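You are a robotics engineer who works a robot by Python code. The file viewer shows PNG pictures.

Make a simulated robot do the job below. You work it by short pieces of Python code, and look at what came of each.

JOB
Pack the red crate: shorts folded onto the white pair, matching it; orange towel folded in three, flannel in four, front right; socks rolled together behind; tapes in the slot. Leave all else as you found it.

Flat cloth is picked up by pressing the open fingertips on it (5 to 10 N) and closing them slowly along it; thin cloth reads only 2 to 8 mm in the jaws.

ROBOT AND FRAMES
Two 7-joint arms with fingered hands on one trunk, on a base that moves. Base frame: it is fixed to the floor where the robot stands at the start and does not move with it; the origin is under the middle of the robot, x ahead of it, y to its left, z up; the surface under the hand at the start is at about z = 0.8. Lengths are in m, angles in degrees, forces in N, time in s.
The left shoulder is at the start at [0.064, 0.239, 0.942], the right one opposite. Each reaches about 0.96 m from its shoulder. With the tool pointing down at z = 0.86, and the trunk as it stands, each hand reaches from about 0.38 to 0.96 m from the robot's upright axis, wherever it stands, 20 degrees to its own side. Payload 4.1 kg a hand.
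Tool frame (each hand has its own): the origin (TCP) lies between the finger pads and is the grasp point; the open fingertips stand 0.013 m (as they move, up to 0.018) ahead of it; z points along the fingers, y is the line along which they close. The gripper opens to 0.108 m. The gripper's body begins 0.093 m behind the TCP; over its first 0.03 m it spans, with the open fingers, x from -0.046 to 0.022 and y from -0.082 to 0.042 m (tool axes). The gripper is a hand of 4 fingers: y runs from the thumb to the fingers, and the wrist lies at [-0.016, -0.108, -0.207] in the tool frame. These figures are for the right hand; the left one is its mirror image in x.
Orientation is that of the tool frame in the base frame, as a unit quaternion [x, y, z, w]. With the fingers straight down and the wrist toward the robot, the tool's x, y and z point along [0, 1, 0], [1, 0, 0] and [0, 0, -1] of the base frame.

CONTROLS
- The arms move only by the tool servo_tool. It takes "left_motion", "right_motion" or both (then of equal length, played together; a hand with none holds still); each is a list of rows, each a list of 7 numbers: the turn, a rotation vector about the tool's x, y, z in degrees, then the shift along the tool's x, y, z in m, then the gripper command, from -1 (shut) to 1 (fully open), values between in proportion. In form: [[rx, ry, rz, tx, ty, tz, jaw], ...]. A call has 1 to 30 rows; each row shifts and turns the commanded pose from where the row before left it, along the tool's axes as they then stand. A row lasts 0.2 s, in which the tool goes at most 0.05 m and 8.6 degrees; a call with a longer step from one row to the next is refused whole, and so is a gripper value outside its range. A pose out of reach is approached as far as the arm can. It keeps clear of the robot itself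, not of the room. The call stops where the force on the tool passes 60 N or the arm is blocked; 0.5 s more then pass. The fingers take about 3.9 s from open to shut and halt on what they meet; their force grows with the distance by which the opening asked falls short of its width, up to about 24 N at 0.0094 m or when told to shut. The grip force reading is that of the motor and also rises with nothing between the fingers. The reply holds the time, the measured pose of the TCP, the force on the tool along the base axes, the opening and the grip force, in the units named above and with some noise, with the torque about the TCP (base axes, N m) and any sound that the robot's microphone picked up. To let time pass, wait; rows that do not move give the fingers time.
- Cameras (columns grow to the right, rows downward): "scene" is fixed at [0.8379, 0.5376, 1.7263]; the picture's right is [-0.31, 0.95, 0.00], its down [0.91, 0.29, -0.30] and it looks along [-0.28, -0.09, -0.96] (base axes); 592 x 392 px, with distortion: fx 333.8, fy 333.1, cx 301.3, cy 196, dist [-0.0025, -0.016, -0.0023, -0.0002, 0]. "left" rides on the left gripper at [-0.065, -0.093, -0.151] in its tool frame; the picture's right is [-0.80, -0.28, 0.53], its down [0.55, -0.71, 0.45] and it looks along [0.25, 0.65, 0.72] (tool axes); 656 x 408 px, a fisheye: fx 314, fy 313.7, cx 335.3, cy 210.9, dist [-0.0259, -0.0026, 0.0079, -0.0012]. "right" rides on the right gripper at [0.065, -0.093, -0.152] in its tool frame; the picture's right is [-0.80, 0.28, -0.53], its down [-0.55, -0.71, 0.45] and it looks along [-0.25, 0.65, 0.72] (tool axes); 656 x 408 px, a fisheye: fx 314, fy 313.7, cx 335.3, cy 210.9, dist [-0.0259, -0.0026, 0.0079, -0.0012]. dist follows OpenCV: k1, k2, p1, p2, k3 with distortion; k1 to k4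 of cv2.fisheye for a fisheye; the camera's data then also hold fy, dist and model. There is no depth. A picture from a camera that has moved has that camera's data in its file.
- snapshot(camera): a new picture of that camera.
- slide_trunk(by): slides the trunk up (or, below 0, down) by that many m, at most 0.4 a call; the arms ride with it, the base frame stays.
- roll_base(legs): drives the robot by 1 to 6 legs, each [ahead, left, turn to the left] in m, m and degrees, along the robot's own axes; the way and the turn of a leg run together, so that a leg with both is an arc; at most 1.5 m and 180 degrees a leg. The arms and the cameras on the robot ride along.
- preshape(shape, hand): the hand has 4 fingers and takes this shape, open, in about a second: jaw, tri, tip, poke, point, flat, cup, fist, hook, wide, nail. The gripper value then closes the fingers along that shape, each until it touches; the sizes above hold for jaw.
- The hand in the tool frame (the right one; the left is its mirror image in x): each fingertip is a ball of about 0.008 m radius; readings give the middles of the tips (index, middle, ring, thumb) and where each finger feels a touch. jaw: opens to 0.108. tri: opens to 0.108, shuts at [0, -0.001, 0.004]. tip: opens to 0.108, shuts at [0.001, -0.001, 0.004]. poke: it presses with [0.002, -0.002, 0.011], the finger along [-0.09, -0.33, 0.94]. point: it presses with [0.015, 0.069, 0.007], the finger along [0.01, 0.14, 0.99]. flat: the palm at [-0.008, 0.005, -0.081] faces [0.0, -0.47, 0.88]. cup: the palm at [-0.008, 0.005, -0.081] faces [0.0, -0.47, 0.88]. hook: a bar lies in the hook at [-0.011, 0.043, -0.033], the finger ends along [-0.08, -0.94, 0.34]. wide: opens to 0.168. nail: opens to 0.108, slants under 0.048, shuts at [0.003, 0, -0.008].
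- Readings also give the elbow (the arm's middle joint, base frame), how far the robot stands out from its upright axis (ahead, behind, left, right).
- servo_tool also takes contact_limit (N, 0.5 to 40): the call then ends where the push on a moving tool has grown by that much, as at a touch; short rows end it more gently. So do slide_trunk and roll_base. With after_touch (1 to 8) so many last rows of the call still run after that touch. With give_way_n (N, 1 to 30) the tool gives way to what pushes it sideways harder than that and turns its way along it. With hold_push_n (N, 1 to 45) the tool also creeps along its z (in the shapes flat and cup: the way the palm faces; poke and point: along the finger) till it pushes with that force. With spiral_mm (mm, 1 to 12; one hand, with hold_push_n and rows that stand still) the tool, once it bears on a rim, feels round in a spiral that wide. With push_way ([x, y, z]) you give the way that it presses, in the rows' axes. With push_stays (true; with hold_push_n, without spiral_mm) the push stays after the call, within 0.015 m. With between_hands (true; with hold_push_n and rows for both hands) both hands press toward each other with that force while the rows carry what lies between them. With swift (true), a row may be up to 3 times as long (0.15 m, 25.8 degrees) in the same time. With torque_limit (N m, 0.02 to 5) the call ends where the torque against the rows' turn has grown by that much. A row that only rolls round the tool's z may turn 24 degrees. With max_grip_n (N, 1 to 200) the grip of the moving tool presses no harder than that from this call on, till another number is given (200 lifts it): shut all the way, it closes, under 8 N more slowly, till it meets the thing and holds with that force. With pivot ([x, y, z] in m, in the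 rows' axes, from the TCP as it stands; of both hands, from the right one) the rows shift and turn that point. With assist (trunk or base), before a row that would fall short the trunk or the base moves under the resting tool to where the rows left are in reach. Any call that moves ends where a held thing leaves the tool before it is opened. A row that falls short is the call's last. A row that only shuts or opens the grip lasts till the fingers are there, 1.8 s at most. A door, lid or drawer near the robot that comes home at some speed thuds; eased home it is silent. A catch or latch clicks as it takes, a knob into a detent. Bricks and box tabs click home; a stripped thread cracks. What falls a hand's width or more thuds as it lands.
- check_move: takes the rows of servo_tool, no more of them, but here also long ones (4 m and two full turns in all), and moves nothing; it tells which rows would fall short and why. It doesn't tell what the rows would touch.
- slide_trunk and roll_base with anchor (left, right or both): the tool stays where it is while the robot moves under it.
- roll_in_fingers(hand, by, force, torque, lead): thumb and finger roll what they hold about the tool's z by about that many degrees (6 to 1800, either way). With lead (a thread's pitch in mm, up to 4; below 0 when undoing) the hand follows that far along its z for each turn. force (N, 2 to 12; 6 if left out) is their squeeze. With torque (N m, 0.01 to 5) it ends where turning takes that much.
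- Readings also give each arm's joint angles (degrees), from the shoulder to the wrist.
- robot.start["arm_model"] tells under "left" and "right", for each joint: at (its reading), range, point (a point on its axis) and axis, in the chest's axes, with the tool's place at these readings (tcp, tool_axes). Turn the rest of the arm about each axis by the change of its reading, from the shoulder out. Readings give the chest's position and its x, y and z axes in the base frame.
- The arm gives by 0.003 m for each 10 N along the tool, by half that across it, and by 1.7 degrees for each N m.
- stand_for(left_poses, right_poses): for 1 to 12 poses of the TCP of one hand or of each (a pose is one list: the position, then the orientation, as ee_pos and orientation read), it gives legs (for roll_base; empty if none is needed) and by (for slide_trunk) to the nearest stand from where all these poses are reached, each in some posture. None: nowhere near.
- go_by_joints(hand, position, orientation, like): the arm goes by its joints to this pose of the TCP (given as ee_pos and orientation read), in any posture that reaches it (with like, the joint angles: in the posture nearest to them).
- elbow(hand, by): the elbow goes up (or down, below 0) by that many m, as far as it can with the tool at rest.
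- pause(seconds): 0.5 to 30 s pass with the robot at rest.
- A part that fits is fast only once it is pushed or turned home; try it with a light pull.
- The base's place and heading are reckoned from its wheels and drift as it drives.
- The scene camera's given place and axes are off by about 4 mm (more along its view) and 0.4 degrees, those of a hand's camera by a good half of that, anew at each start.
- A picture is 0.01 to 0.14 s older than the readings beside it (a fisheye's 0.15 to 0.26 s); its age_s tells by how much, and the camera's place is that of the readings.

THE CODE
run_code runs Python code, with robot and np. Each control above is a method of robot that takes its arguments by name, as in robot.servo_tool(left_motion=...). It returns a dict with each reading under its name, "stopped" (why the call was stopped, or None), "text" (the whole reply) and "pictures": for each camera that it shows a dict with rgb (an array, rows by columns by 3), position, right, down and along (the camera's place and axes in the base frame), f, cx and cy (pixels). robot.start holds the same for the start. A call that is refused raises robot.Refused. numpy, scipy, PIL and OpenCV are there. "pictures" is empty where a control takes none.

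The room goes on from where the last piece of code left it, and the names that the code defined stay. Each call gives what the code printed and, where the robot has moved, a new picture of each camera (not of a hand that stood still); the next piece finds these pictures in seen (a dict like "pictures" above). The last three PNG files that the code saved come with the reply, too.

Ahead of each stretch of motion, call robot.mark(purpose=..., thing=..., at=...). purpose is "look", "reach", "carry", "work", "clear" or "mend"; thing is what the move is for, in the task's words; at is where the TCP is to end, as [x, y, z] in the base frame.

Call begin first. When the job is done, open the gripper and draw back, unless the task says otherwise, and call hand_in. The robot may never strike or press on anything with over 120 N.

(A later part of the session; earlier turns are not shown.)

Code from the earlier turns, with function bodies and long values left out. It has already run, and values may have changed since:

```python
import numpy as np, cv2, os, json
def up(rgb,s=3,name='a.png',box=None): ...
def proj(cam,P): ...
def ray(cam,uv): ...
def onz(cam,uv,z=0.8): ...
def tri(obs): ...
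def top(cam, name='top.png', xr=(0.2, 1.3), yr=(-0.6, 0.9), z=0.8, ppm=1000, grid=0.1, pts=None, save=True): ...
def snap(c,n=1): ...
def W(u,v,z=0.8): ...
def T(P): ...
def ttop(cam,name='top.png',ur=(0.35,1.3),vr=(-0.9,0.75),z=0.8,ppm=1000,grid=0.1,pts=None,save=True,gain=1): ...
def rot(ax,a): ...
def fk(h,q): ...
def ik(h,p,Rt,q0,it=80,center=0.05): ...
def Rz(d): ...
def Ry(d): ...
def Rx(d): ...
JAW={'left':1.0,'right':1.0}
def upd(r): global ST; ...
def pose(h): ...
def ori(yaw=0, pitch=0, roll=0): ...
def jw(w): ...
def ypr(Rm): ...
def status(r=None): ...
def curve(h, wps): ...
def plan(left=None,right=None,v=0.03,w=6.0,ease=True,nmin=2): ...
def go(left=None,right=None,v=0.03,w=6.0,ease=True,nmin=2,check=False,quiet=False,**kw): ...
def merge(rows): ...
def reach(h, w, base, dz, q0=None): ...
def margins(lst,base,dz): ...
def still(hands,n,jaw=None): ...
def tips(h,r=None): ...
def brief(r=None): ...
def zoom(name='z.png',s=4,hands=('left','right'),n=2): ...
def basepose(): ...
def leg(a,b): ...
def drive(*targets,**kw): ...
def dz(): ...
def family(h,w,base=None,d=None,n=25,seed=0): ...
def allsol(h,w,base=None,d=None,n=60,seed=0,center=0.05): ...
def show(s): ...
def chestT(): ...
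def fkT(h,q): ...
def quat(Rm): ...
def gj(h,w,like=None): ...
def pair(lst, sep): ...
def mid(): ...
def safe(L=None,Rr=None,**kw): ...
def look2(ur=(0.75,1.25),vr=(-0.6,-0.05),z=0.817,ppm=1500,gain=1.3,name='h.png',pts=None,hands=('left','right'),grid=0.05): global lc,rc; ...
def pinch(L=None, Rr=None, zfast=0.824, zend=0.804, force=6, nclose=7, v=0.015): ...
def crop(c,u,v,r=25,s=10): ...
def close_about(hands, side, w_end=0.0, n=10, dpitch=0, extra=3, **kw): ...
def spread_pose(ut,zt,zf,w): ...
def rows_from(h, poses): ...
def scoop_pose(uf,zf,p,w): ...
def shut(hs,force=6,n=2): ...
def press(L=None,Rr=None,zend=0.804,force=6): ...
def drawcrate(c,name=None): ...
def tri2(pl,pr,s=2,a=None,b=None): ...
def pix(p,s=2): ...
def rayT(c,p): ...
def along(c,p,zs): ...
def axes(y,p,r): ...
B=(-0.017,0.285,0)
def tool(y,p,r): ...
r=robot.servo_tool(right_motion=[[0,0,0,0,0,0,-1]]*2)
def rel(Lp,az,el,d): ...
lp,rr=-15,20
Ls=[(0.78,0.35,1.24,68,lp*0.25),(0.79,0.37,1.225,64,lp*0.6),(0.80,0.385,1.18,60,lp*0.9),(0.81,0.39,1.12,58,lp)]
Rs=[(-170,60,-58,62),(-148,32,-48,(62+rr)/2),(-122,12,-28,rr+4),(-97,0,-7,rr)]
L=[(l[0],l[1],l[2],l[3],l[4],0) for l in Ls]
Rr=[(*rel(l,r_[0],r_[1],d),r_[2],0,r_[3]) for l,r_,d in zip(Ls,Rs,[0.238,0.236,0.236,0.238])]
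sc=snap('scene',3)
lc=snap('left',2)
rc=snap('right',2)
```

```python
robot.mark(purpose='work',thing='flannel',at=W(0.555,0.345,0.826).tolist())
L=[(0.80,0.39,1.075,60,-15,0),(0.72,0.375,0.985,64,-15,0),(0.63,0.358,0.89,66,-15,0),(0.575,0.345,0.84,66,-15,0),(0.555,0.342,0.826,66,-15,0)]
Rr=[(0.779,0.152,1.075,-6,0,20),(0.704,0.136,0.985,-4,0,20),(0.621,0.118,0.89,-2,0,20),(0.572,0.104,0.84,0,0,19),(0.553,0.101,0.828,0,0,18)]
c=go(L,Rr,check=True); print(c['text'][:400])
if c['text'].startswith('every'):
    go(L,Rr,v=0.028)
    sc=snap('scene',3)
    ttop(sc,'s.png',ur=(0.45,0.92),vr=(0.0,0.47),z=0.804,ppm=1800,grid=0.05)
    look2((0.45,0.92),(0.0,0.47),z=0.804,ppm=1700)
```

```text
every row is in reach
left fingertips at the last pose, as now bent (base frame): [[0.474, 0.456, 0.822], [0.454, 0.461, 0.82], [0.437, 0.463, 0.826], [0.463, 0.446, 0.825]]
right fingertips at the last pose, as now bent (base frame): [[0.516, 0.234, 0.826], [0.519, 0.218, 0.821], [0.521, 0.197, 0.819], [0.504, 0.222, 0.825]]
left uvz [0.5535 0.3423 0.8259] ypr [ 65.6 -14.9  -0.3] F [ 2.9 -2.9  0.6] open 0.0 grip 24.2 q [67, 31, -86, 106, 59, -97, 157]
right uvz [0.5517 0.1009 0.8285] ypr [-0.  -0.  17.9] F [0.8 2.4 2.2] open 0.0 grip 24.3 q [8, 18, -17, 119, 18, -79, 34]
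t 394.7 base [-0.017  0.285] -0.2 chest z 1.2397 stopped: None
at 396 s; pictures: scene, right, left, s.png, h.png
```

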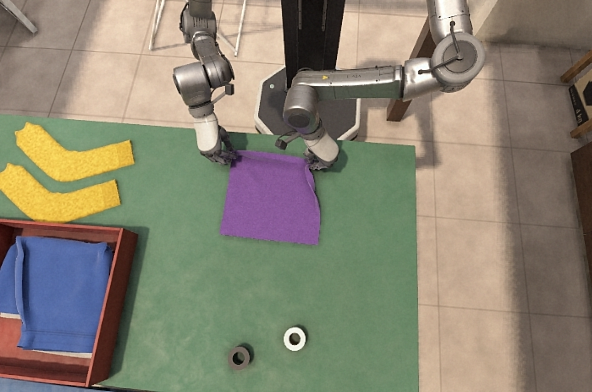

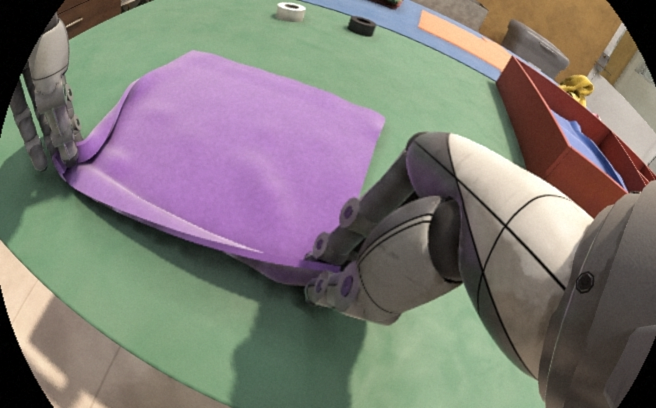

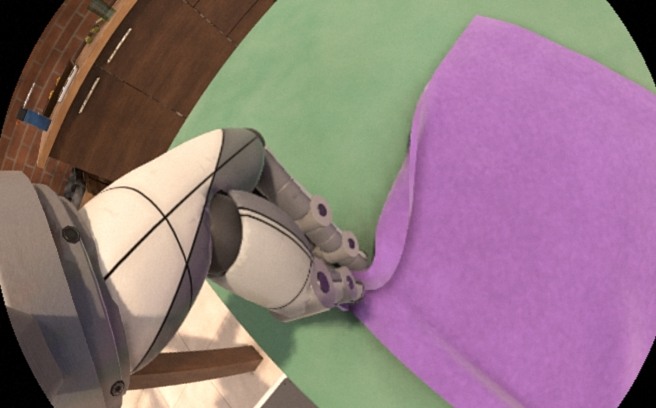

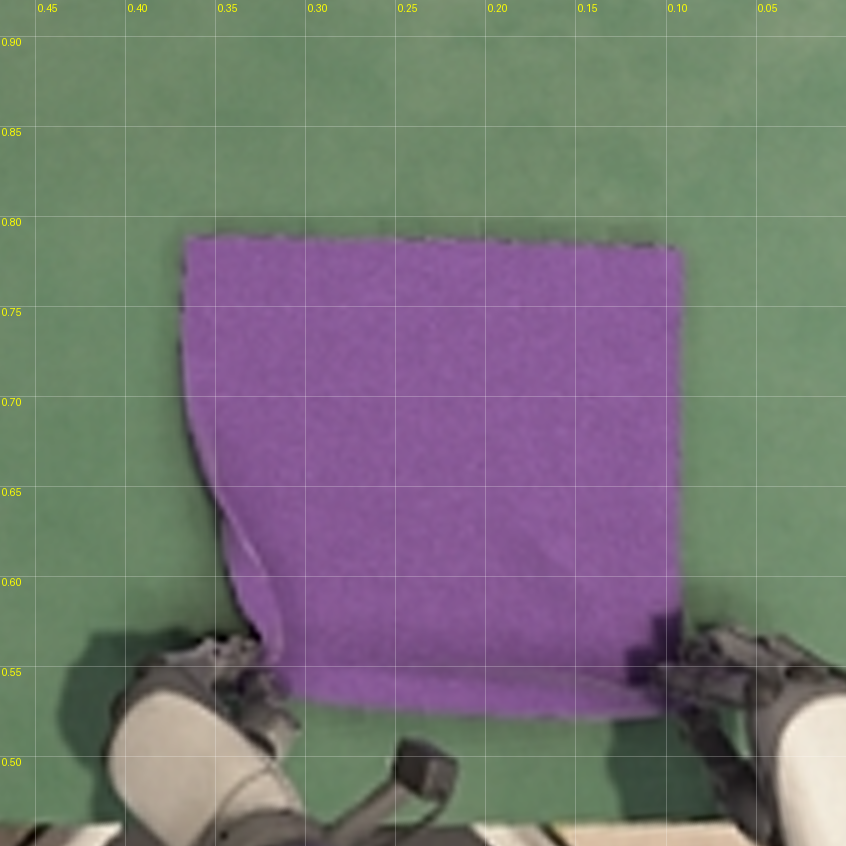

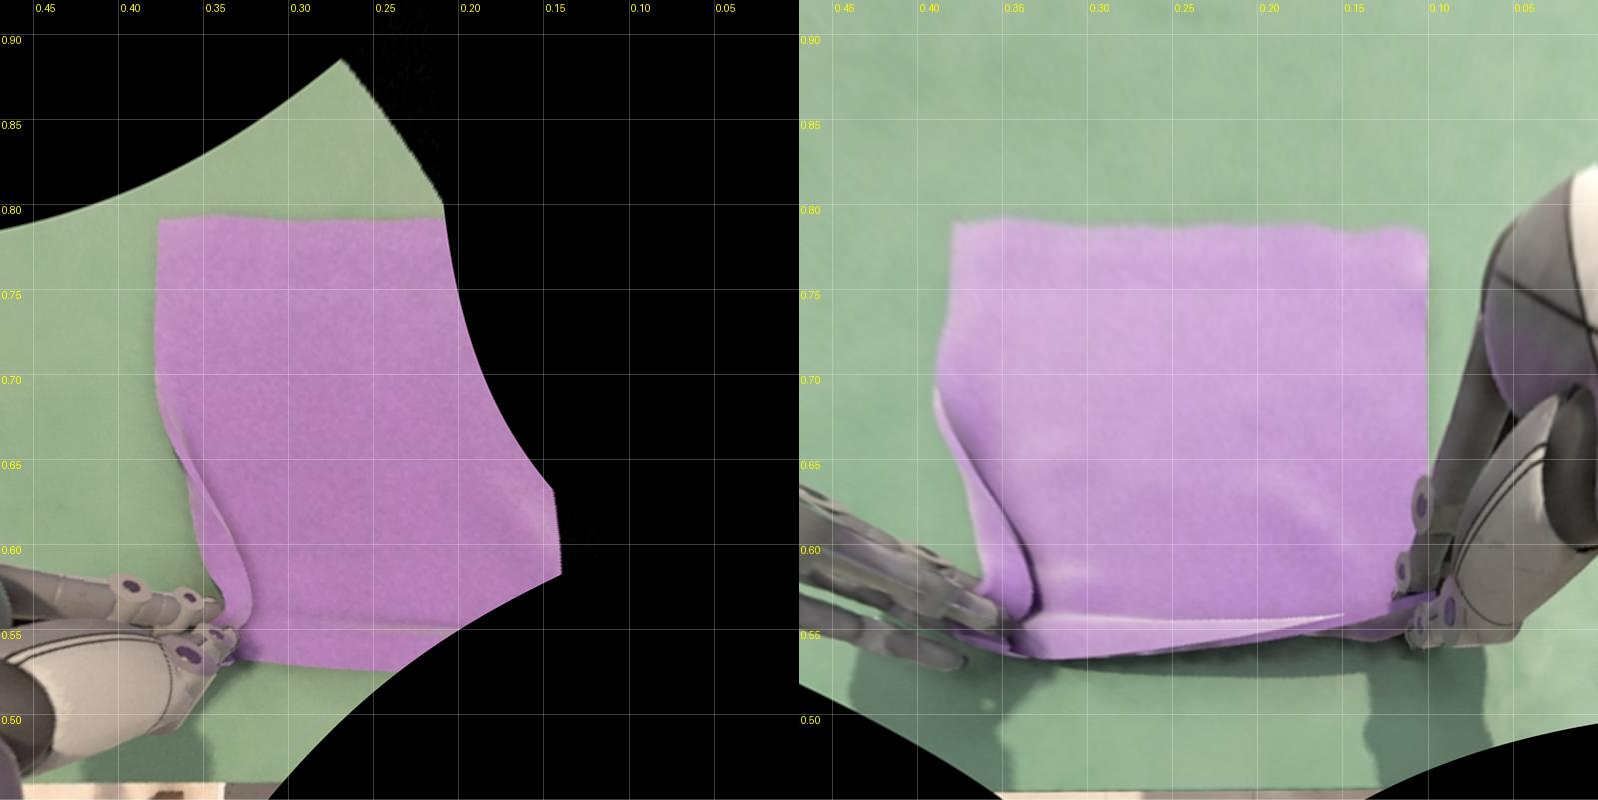

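```python
L=[(0.538,0.359,0.822,68,-18,0)]
Rr=[(0.537,0.118,0.826,0,0,16)]
safe(L,Rr,v=0.012)
robot.mark(purpose='reach',thing='flannel',at=W(0.53,0.36,0.812).tolist())
go([(0.540,0.366,0.826,68,-18,0,0.03)],None,v=0.004,nmin=5,quiet=True)
safe([(0.545,0.38,0.865,55,-12,0,0.032),(0.535,0.37,0.885,20,-2,0,0.032),(0.53,0.36,0.87,0,3,0,0.032)],[(0.537,0.118,0.826,0,0,12),(0.537,0.118,0.825,0,1,5),(0.537,0.118,0.824,0,3,0)],v=0.025,w=7.5)
sc=snap('scene',3)
ttop(sc,'s.png',ur=(0.45,0.92),vr=(0.0,0.47),z=0.804,ppm=1800,grid=0.05)
look2((0.45,0.85),(0.05,0.45),z=0.804,ppm=2000)
```

```text
left uvz [0.5378 0.3591 0.8217] ypr [ 68.5 -18.2   0.2] F [ 2.1 -1.3  0.2] open 0.0 grip 24.0 q [64, 35, -84, 110, 59, -96, 159]
right uvz [0.5367 0.1181 0.8256] ypr [-0.1 -0.1 16.1] F [ 0.6 -0.4  1.9] open 0.0 grip 24.2 q [7, 16, -20, 120, 13, -80, 36]
t 399.4 base [-0.017  0.285] -0.2 chest z 1.2396 stopped: None
left uvz [0.5295 0.3602 0.8692] ypr [-0.2  3.2  0.1] F [ 2.6 -0.5  0.9] open 0.0333 grip 0.0 q [73, 44, -106, 126, 20, -80, 117]
right uvz [0.5369 0.1184 0.8236] ypr [0.  2.9 0.1] F [-0.8 -0.7  2.1] open 0.0 grip 23.8 q [10, 16, -30, 119, -4, -85, 36]
t 404.7 base [-0.017  0.285] -0.2 chest z 1.2394 stopped: None
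at 406 s; pictures: scene, right, left, s.png, h.png
```

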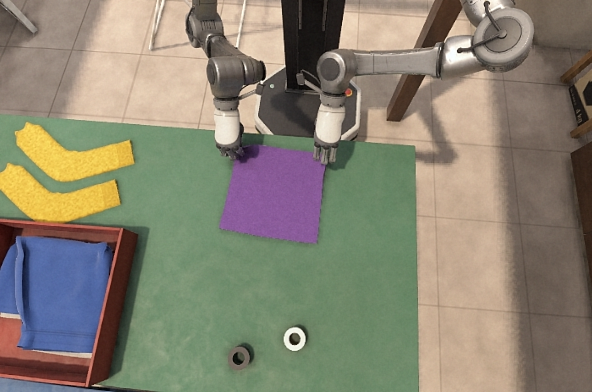

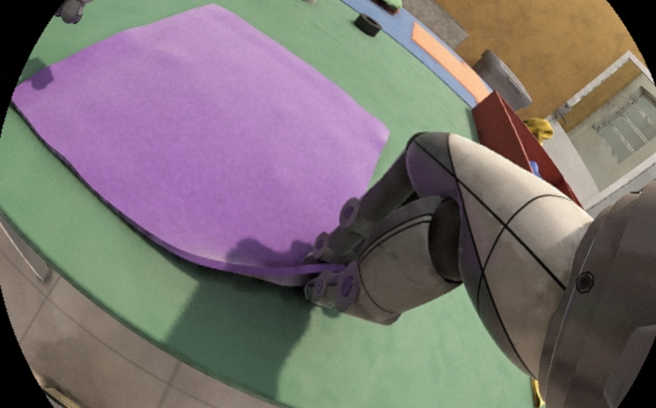

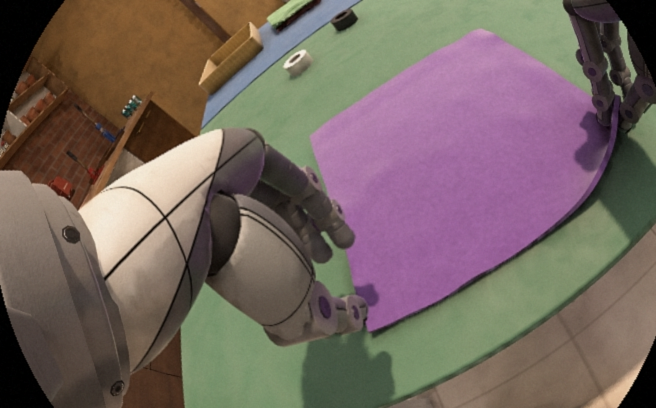

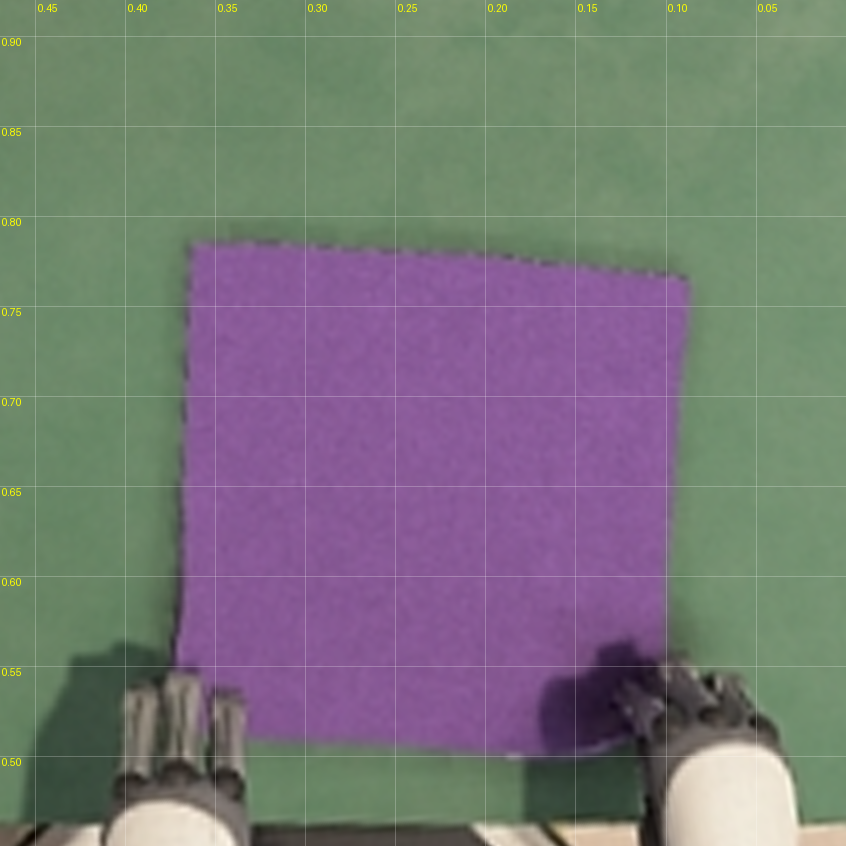

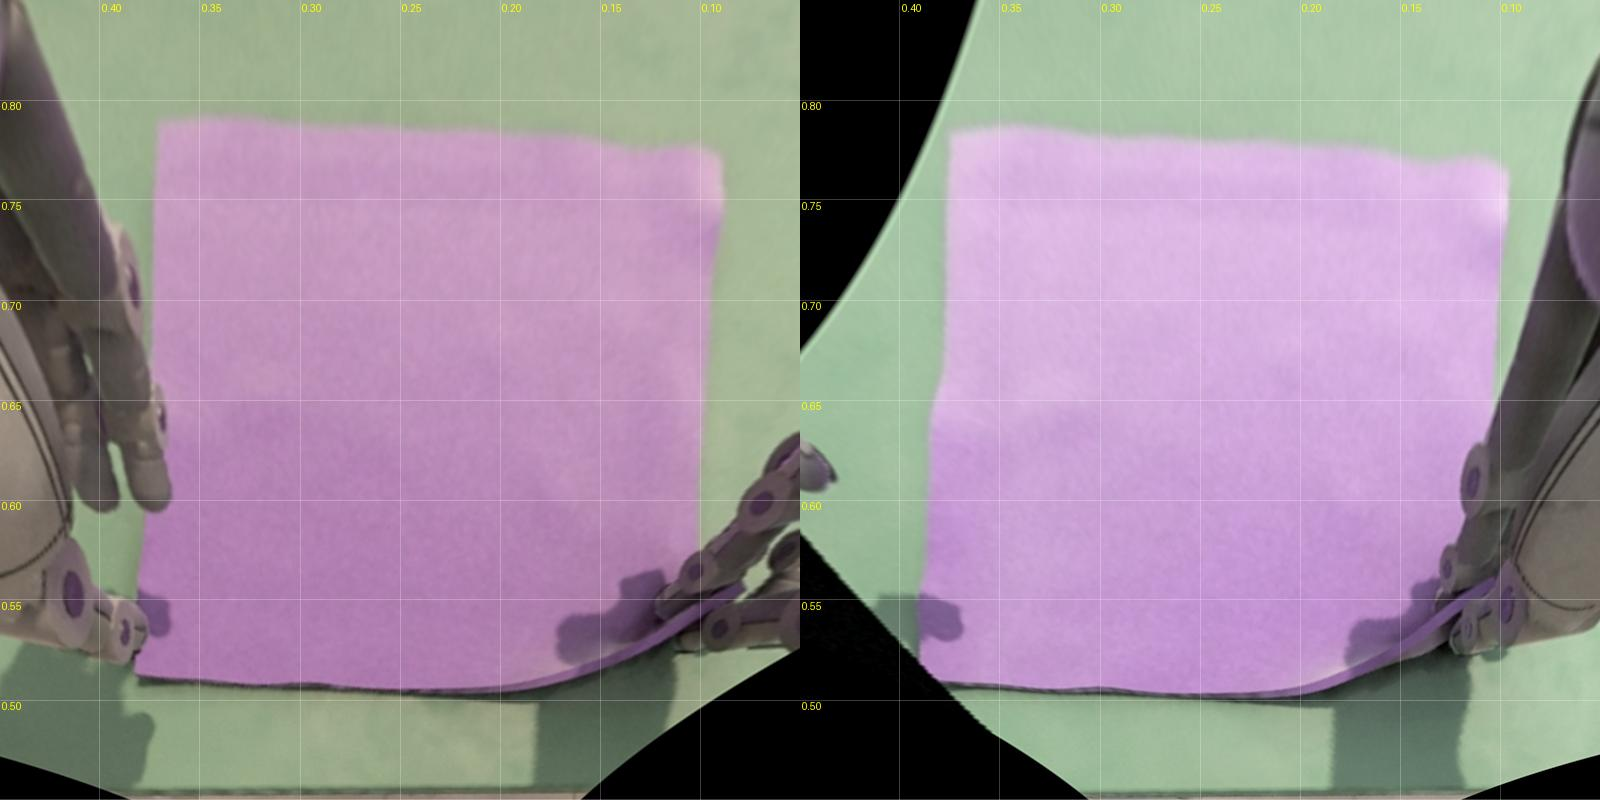

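```python
pts=[('left',(0.526,0.366,0.81,-3,3,0)),('left',(0.56,0.365,0.875,-3,0,0)),('left',(0.763,0.356,0.827,-3,-22,0)),('left',(0.78,0.356,0.87,-3,-15,0)),
     ('right',(0.537,0.118,0.824,-3,3,0)),('right',(0.56,0.12,0.875,-3,0,0)),('right',(0.75,0.114,0.827,-3,-22,0)),('right',(0.77,0.114,0.87,-3,-15,0))]
for bu in [-0.017,0.02,0.05,0.08]:
    print(bu,margins(pts,(bu,0.285,0),0.3),margins(pts,(bu,0.285,0),0.2))
```

```text
-0.017 [26, 23, 38, 44, 23, 20, 48, 50] [14, 15, 44, 46, 11, 12, 43, 45]
0.02 [21, 17, 46, 50, 18, 14, 47, 48] [8, 9, 44, 45, 5, 5, 43, 44]
0.05 [18, 13, 48, 48, 14, 10, 47, 47] [5, 4, 44, 45, 5, 2, 43, 44]
0.08 [15, 9, 47, 47, 11, 6, 46, 45] [6, 2, 44, 44, 5, -28, 43, 43]
at 406 s; pictures: none, as the robot has not moved
```

```python
g=(0.526,0.366)
go([(g[0],g[1],0.824,-3,3,0,0.032)],None,v=0.025,quiet=True)
press((g[0],g[1],-3,3,0),None,0.804,6)
shut(['left'],6,2)
robot.mark(purpose='work',thing='flannel',at=W(0.762,0.356,0.827).tolist())
L=[(0.55,0.365,0.865,-3,0,0),(0.595,0.363,0.90,-3,-4,0),(0.645,0.361,0.91,-3,-10,0),(0.695,0.359,0.893,-3,-16,0)]
Rr=[(0.545,0.124,0.865,-1,0,0),(0.585,0.122,0.90,-2,-4,0),(0.633,0.120,0.91,-3,-10,0),(0.682,0.118,0.893,-3,-16,0)]
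safe(L,Rr,v=0.02)
sc=snap('scene',3)
ttop(sc,'s.png',ur=(0.45,0.92),vr=(0.0,0.47),z=0.804,ppm=1800,grid=0.05)
look2((0.55,0.9),(0.05,0.45),z=0.804,ppm=2000)
```

```text
left tips [[0.5485, 0.3562, 0.8111], [0.5507, 0.3747, 0.8121], [0.5504, 0.3924, 0.8158], [0.5022, 0.3687, 0.8095]]
   left_mean force: [1.15, 1.33, 5.03]
   left_touch: [-, -, -, [-0.0021, -0.0281, 0.0129]]
   right_mean force: [-1.45, -0.9, 2.49]
left uvz [0.5266 0.3654 0.8157] ypr [-3.2  3.2 -0. ] F [0.7 1.9 6.6] open 0.0 grip 23.5 q [68, 43, -108, 120, 12, -74, 116]
right uvz [0.5367 0.1185 0.8241] ypr [0.  2.9 0.1] F [-1.7 -0.6  2.5] open 0.0 grip 24.1 q [10, 16, -30, 119, -4, -85, 36]
t 416.5 base [-0.017  0.285] -0.2 chest z 1.2398 stopped: None
   left_mean force: [0.68, 1.92, 6.24]
   right_mean force: [-1.51, -0.94, 2.49]
left uvz [0.6946 0.3596 0.8907] ypr [ -3.  -16.3  -0.2] F [ 3.8 -0.2  0.3] open 0.0 grip 23.8 q [85, 37, -100, 88, 69, -55, 77]
right uvz [0.6817 0.1177 0.893 ] ypr [ -2.7 -16.2   0.2] F [-1.3 -0.8  3.1] open 0.0 grip 24.2 q [41, 13, -18, 87, 16, -101, 32]
t 419.8 base [-0.017  0.285] -0.2 chest z 1.2418 stopped: None
at 421 s; pictures: scene, right, left, s.png, h.png
```

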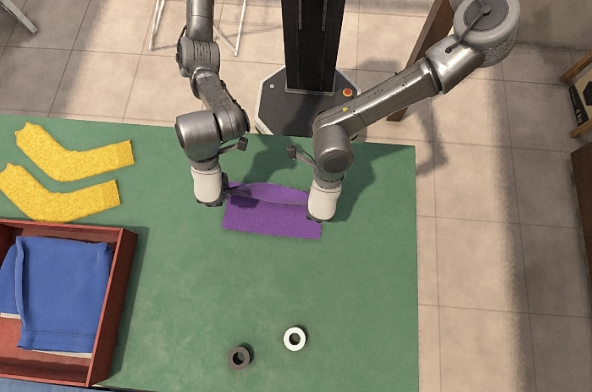

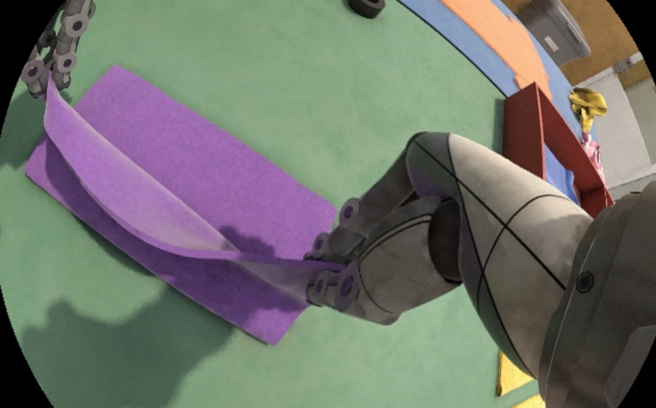

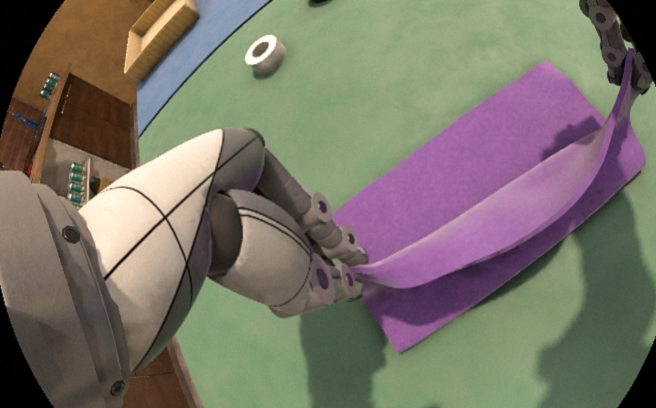

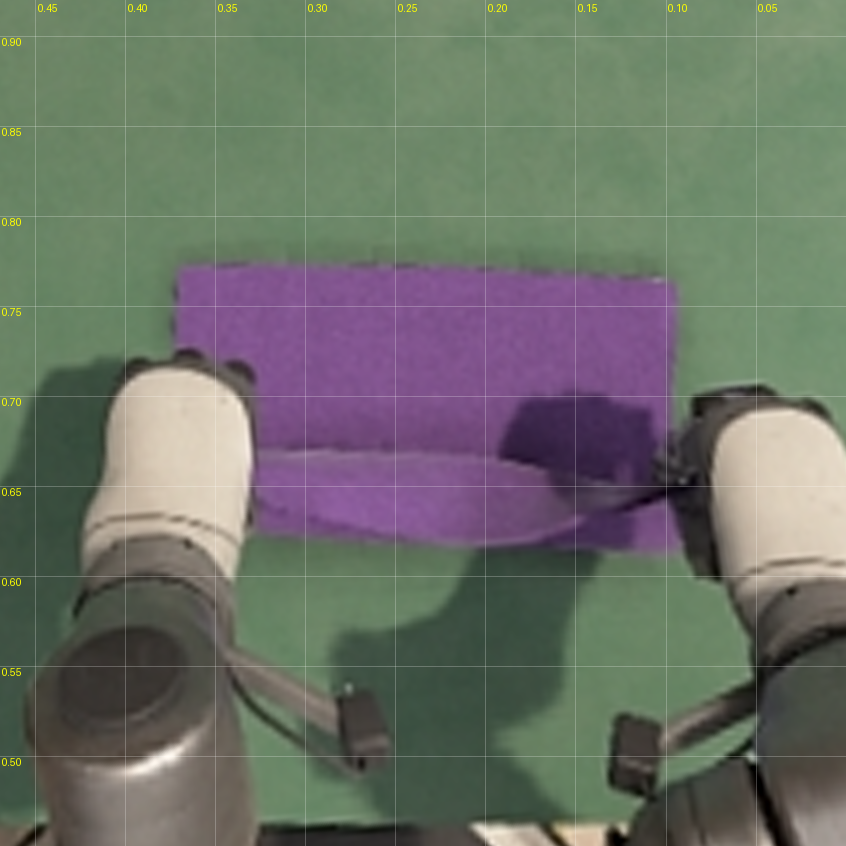

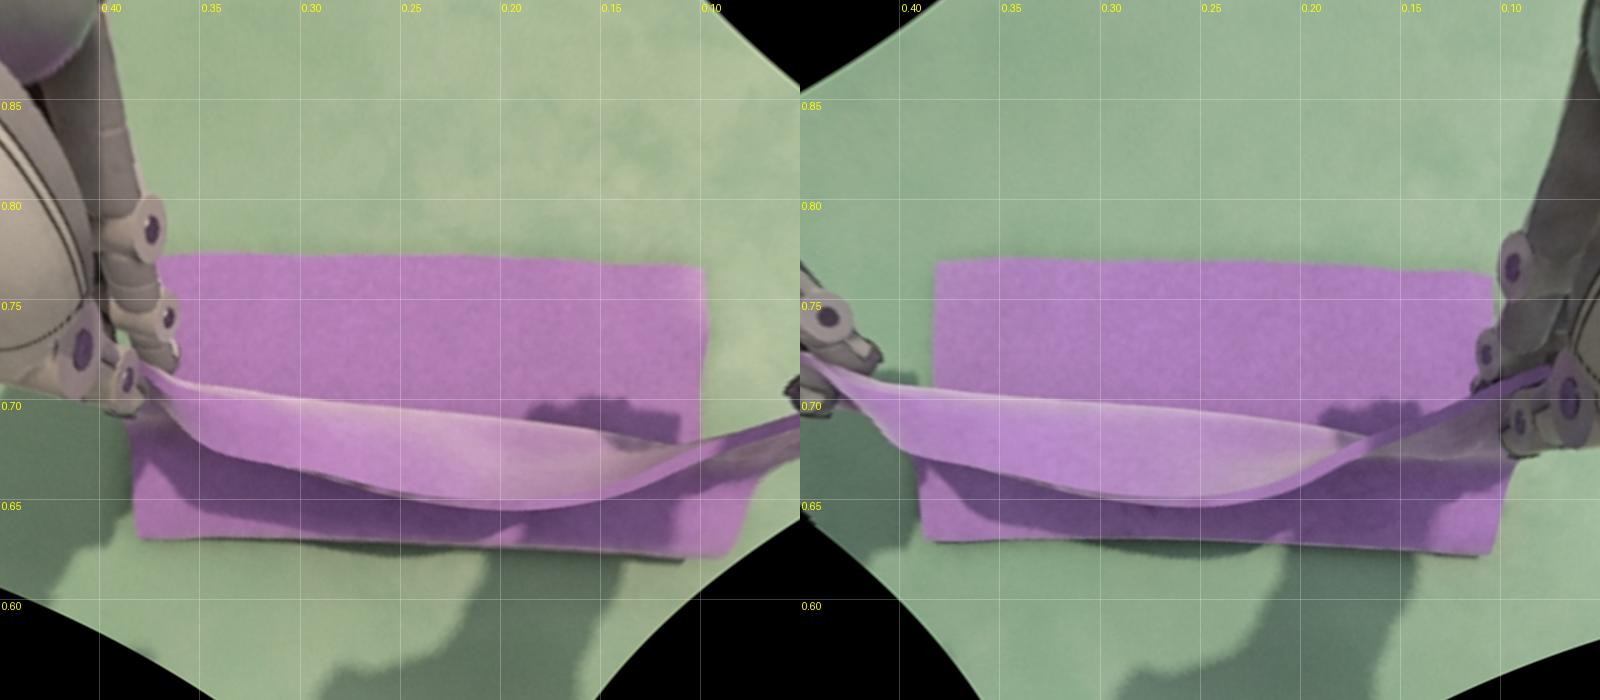

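```python
pts=[('left',(0.695,0.36,0.891,-3,-16,0)),('left',(0.72,0.362,0.87,-3,-45,0)),('left',(0.748,0.362,0.835,-3,-52,0)),('left',(0.79,0.362,0.87,-3,-45,0)),
     ('right',(0.682,0.118,0.893,-3,-16,0)),('right',(0.712,0.118,0.87,-3,-45,0)),('right',(0.745,0.118,0.835,-3,-52,0)),('right',(0.79,0.118,0.87,-3,-45,0))]
for bu in [-0.017,0.04,0.08,0.12,0.16]:
    print(bu,margins(pts,(bu,0.285,0),0.3))
for p in [-35,-45,-52]:
    L=[(0.72,0.362,0.872,-3,p*0.85,0),(0.748,0.362,0.835,-3,p,0)]
    Rr=[(0.712,0.118,0.872,-3,p*0.85,0),(0.745,0.118,0.835,-3,p,0)]
    print(p,go(L,Rr,check=True)['text'].split('left fingertips')[0])
```

```text
-0.017 [47, -24, -91, -96, 45, 19, -79, -84]
0.04 [44, 33, -34, -37, 37, 34, -22, -27]
0.08 [35, 35, 27, 28, 29, 36, 29, 31]
0.12 [28, 37, 32, 33, 21, 38, 33, 34]
0.16 [21, 39, 34, 36, 14, 39, 35, 36]
-35 left hand would fall short: row 6 (row 6: the arm is stretched; short by 0.011 m and 1.0 degrees; the last pose is in reach with the trunk moved by -0.1 m; with assist the robot looks for a place from which the rows are in reach)

-45 left hand would fall short: row 6, 7, 8 (row 6: the arm is stretched; short by 0.011 m and 2.0 degrees; no clear posture reaches the last pose from here; it does with the base 0.1 m ahead and 0.0 to the left and the trunk moved by -0.15; it does with the tool turned by [5.0, -30.0, 0.0] degrees about the base axes; with assist the robot looks for a place from which the rows are in reach)
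right hand would fall short: row 7, 8 (row 7: the arm is stretched; short by 0.02 m and 2.0 degrees; no clear posture reaches the last pose from here; it does with the base 0.1 m ahead and 0.0 to the left; it does with the tool turned by [18.0, -18.0, -15.0] degrees about the base axes; with assist the robot looks for a place from which the rows are in reach)

-52 left hand would fall short: row 6, 7, 8, 9 (row 6: the arm is stretched; short by 0.004 m and 2.0 degrees; no clear posture reaches the last pose from here; it does with the base 0.2 m ahead and 0.0 to the left; with assist the robot looks for a place from which the rows are in reach)
right hand would fall short: row 7, 8, 9 (row 7: the arm is stretched; short by 0.014 m and 3.0 degrees; no clear posture reaches the last pose from here; it does with the base 0.1 m ahead and 0.0 to the left and the trunk moved by -0.15; it does with the tool turned by [5.0, -30.0, 0.0] degrees about the base axes; with assist the robot looks for a place from which the rows are in reach)
at 425 s; pictures: scene
```

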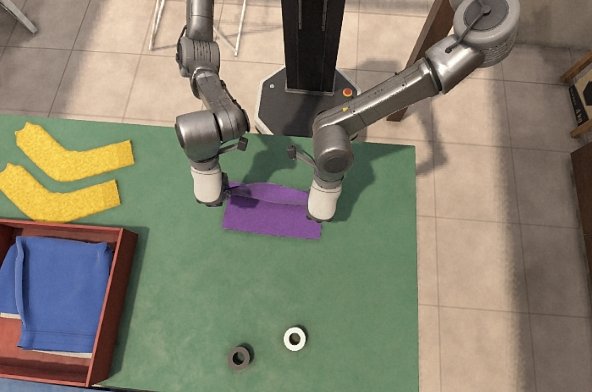

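```python
r=robot.roll_base(legs=[[0.13,0,0]],anchor='both'); upd(r); status()
L=[(0.718,0.364,0.872,-2,-42,0),(0.745,0.365,0.836,-2,-52,0)]
Rr=[(0.711,0.118,0.872,-2,-42,0),(0.742,0.118,0.836,-2,-52,0)]
safe(L,Rr,v=0.015,w=6)
sc=snap('scene',3)
ttop(sc,'s.png',ur=(0.45,0.92),vr=(0.0,0.47),z=0.81,ppm=1800,grid=0.05)
look2((0.55,0.9),(0.05,0.45),z=0.81,ppm=2000)
```

```text
left uvz [0.6943 0.3594 0.8901] ypr [ -3.  -16.2  -0.2] F [ 3.2 -1.2 -0.5] open 0.0 grip 23.6 q [83, 45, -102, 116, 54, -63, 98]
right uvz [0.6813 0.1174 0.8931] ypr [ -2.7 -16.1   0.2] F [ 0.1 -0.4  1.7] open 0.0 grip 23.5 q [26, 12, -20, 115, 12, -114, 35]
t 429.8 base [0.111 0.288] 0.1 chest z 1.2399 stopped: None
left uvz [0.7452 0.3643 0.8361] ypr [ -2.2 -51.8  -0.1] F [ 3.2 -3.8  1.4] open 0.0 grip 23.9 q [80, 25, -94, 62, 105, -76, 47]
right uvz [0.7421 0.1173 0.8359] ypr [ -2.3 -51.9  -0.2] F [-1.7  0.1  1.4] open 0.0 grip 23.9 q [54, 25, -44, 68, 63, -105, 43]
t 432.4 base [0.111 0.288] 0.1 chest z 1.2402 stopped: None
at 433 s; pictures: scene, right, left, s.png, h.png
```

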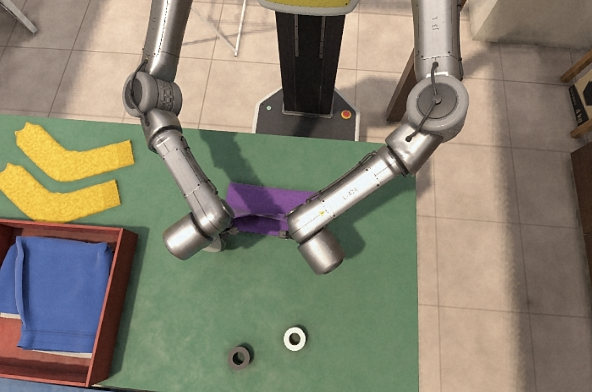

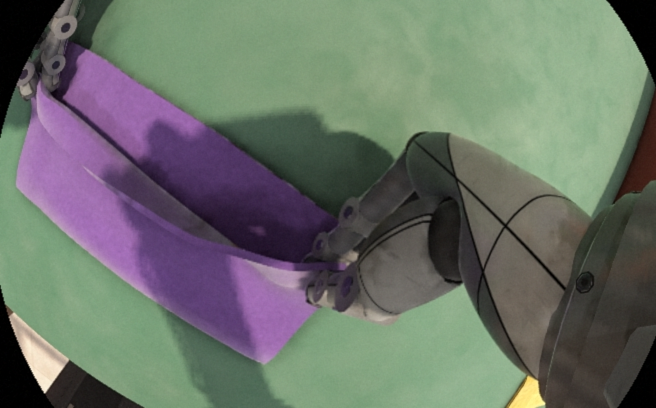

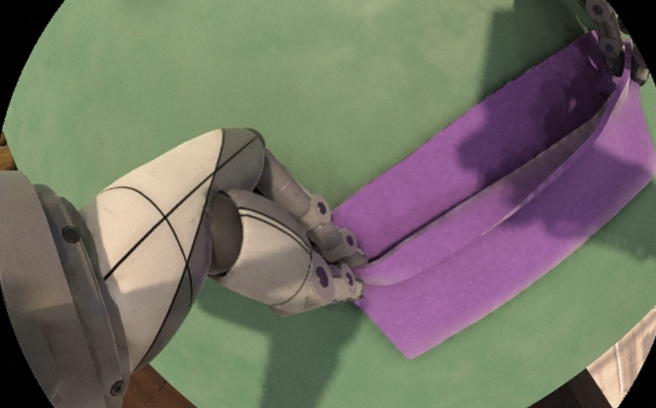

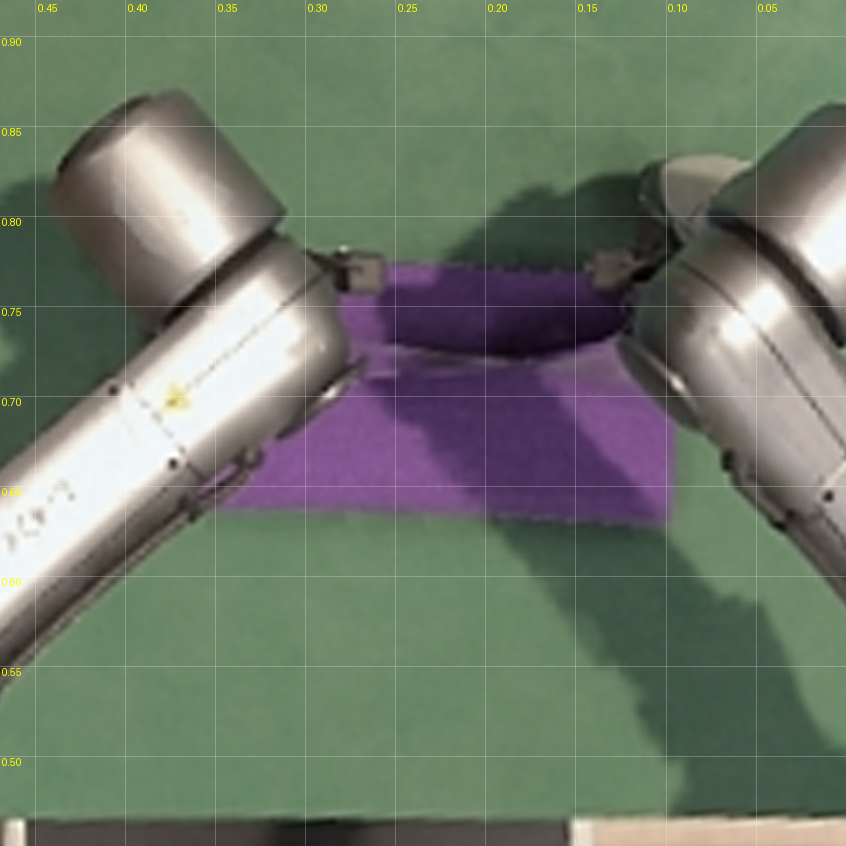

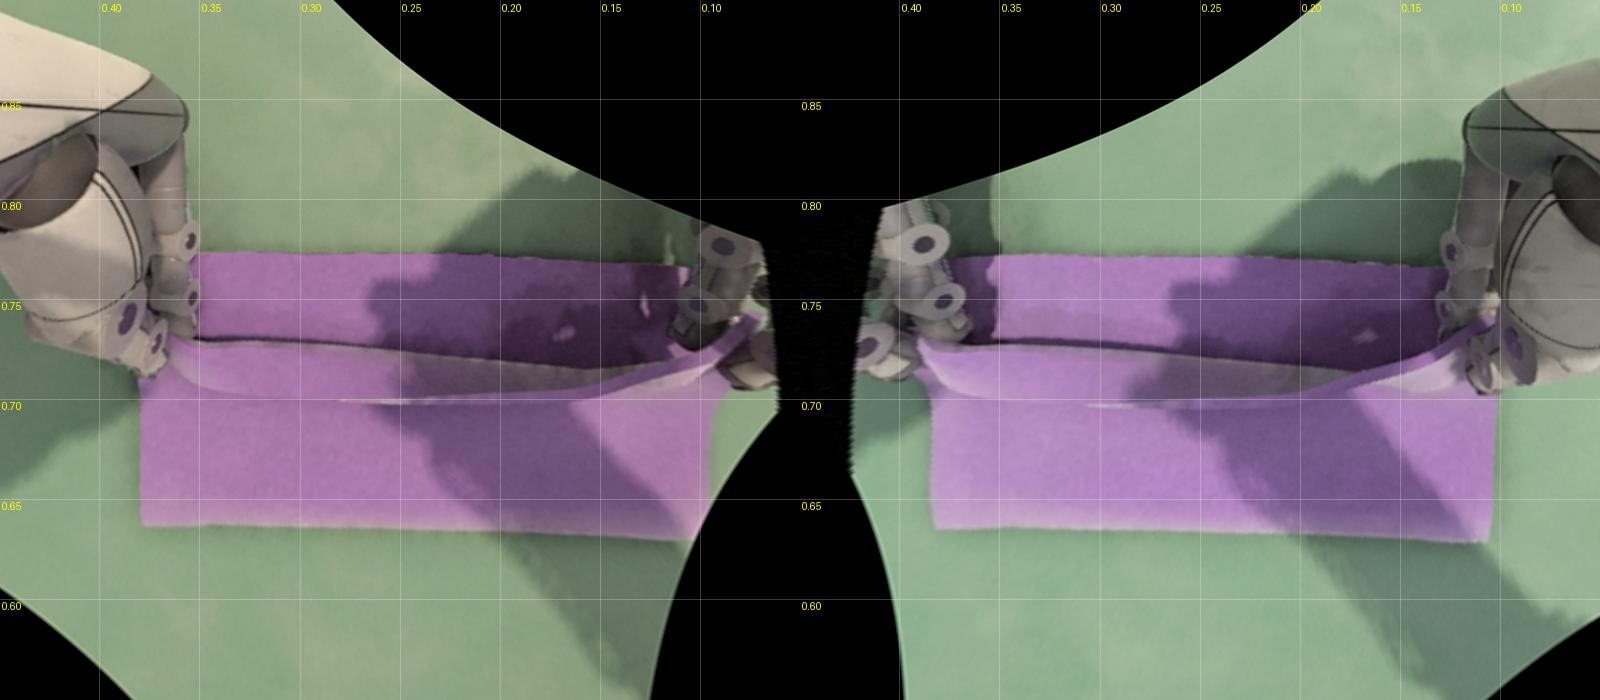

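```python
L=[(0.752,0.360,0.832,20,-55,0)]
Rr=[(0.748,0.122,0.832,-24,-55,0)]
safe(L,Rr,v=0.01,w=5)
sc=snap('scene',3)
look2((0.55,0.9),(0.05,0.45),z=0.81,ppm=2000)
```

```text
left uvz [0.7527 0.3602 0.8316] ypr [ 20.6 -55.    0.6] F [ 3.6 -3.7 -0.5] open 0.0 grip 23.8 q [77, 27, -91, 61, 109, -75, 64]
right uvz [0.7486 0.1223 0.832 ] ypr [-24.  -55.1   0.1] F [-0.4 -2.   1.4] open 0.0 grip 24.6 q [51, 25, -37, 66, 64, -105, 60]
t 434.7 base [0.111 0.288] 0.1 chest z 1.2402 stopped: None
at 435 s; pictures: scene, right, left, h.png
```

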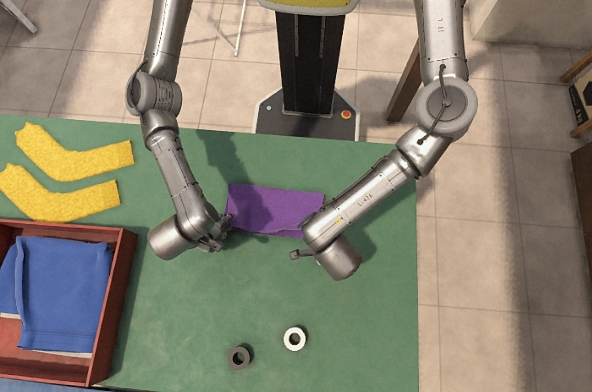

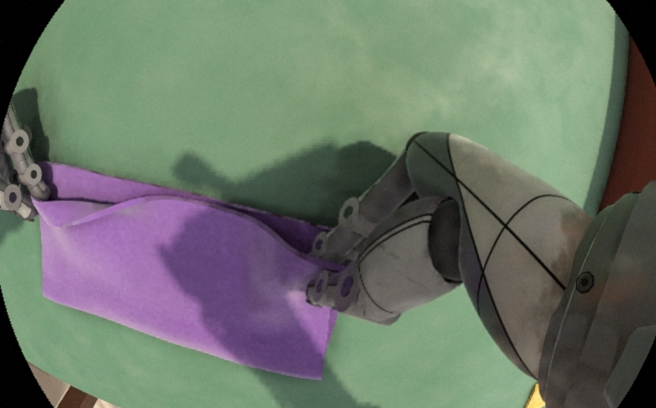

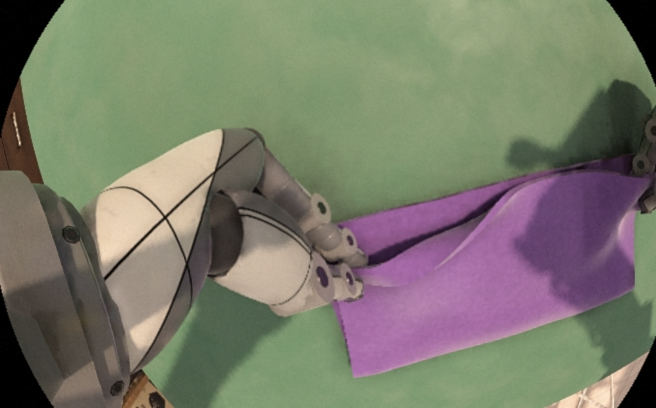

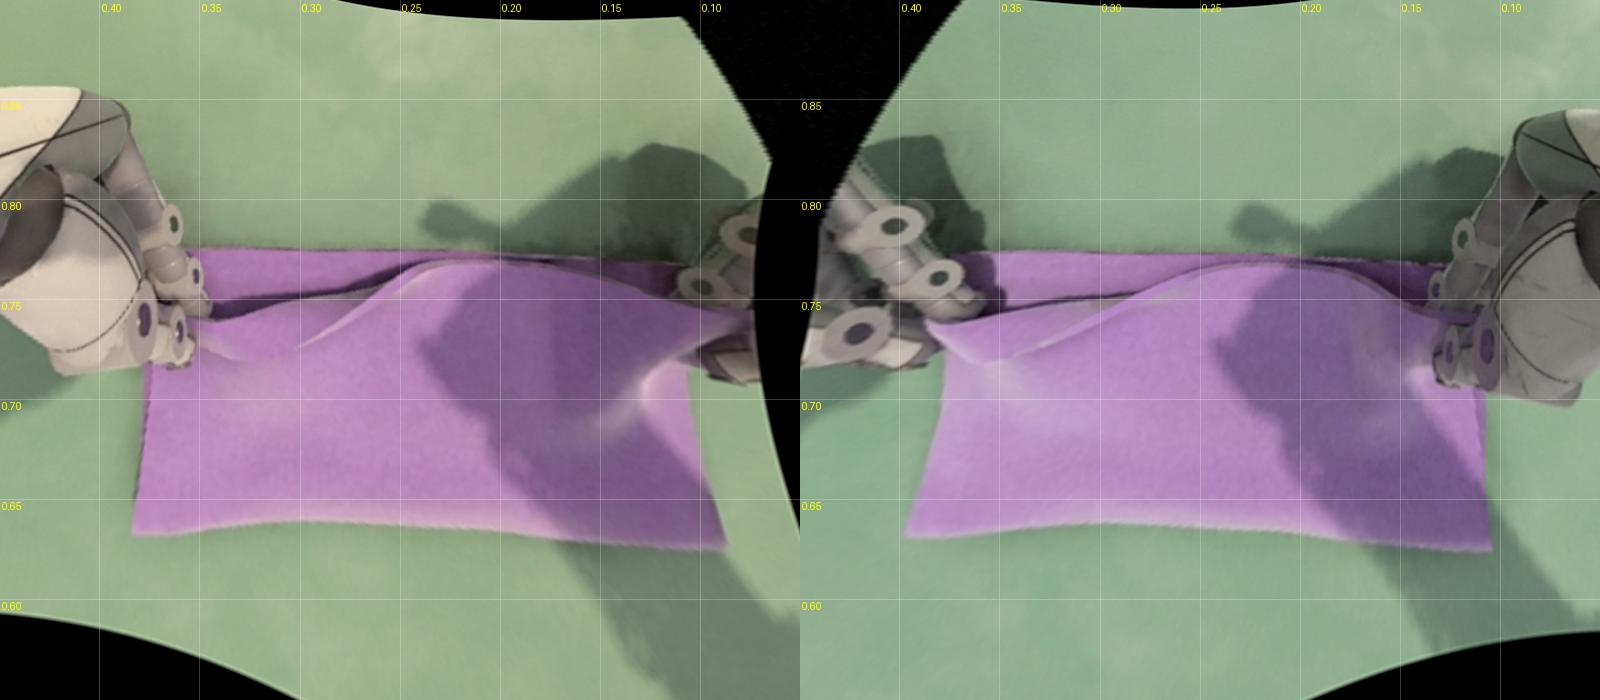

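```python
L=[(0.753,0.365,0.831,16,-55,0)]
Rr=[(0.749,0.117,0.831,-16,-55,0)]
safe(L,Rr,v=0.006,w=4,quiet=True)
robot.mark(purpose='clear',thing='flannel',at=W(0.78,0.38,0.90).tolist())
go([(0.753,0.365,0.837,16,-55,0,0.022)],[(0.749,0.117,0.837,-16,-55,0,0.022)],v=0.003,nmin=5,quiet=True)
L=[(0.785,0.374,0.85,16,-52,0,0.024),(0.785,0.39,0.90,0,-30,0,0.035)]
Rr=[(0.781,0.108,0.85,-16,-52,0,0.024),(0.775,0.09,0.90,0,-30,0,0.035)]
safe(L,Rr,v=0.02,w=7)
sc=snap('scene',3)
look2((0.55,0.9),(0.05,0.45),z=0.81,ppm=2000)
```

```text
left uvz [0.7847 0.3897 0.8998] ypr [ -0.3 -29.8   0.2] F [ 2.2 -0.9 -0.4] open 0.0347 grip 0.1 q [87, 39, -100, 88, 88, -61, 67]
right uvz [0.7741 0.0901 0.8998] ypr [ -0.  -29.8  -0.2] F [0.2 1.6 0.8] open 0.0337 grip 0.0 q [50, 35, -41, 90, 54, -99, 48]
t 445.8 base [0.111 0.288] 0.1 chest z 1.2389 stopped: None
at 446 s; pictures: scene, right, left, h.png
```

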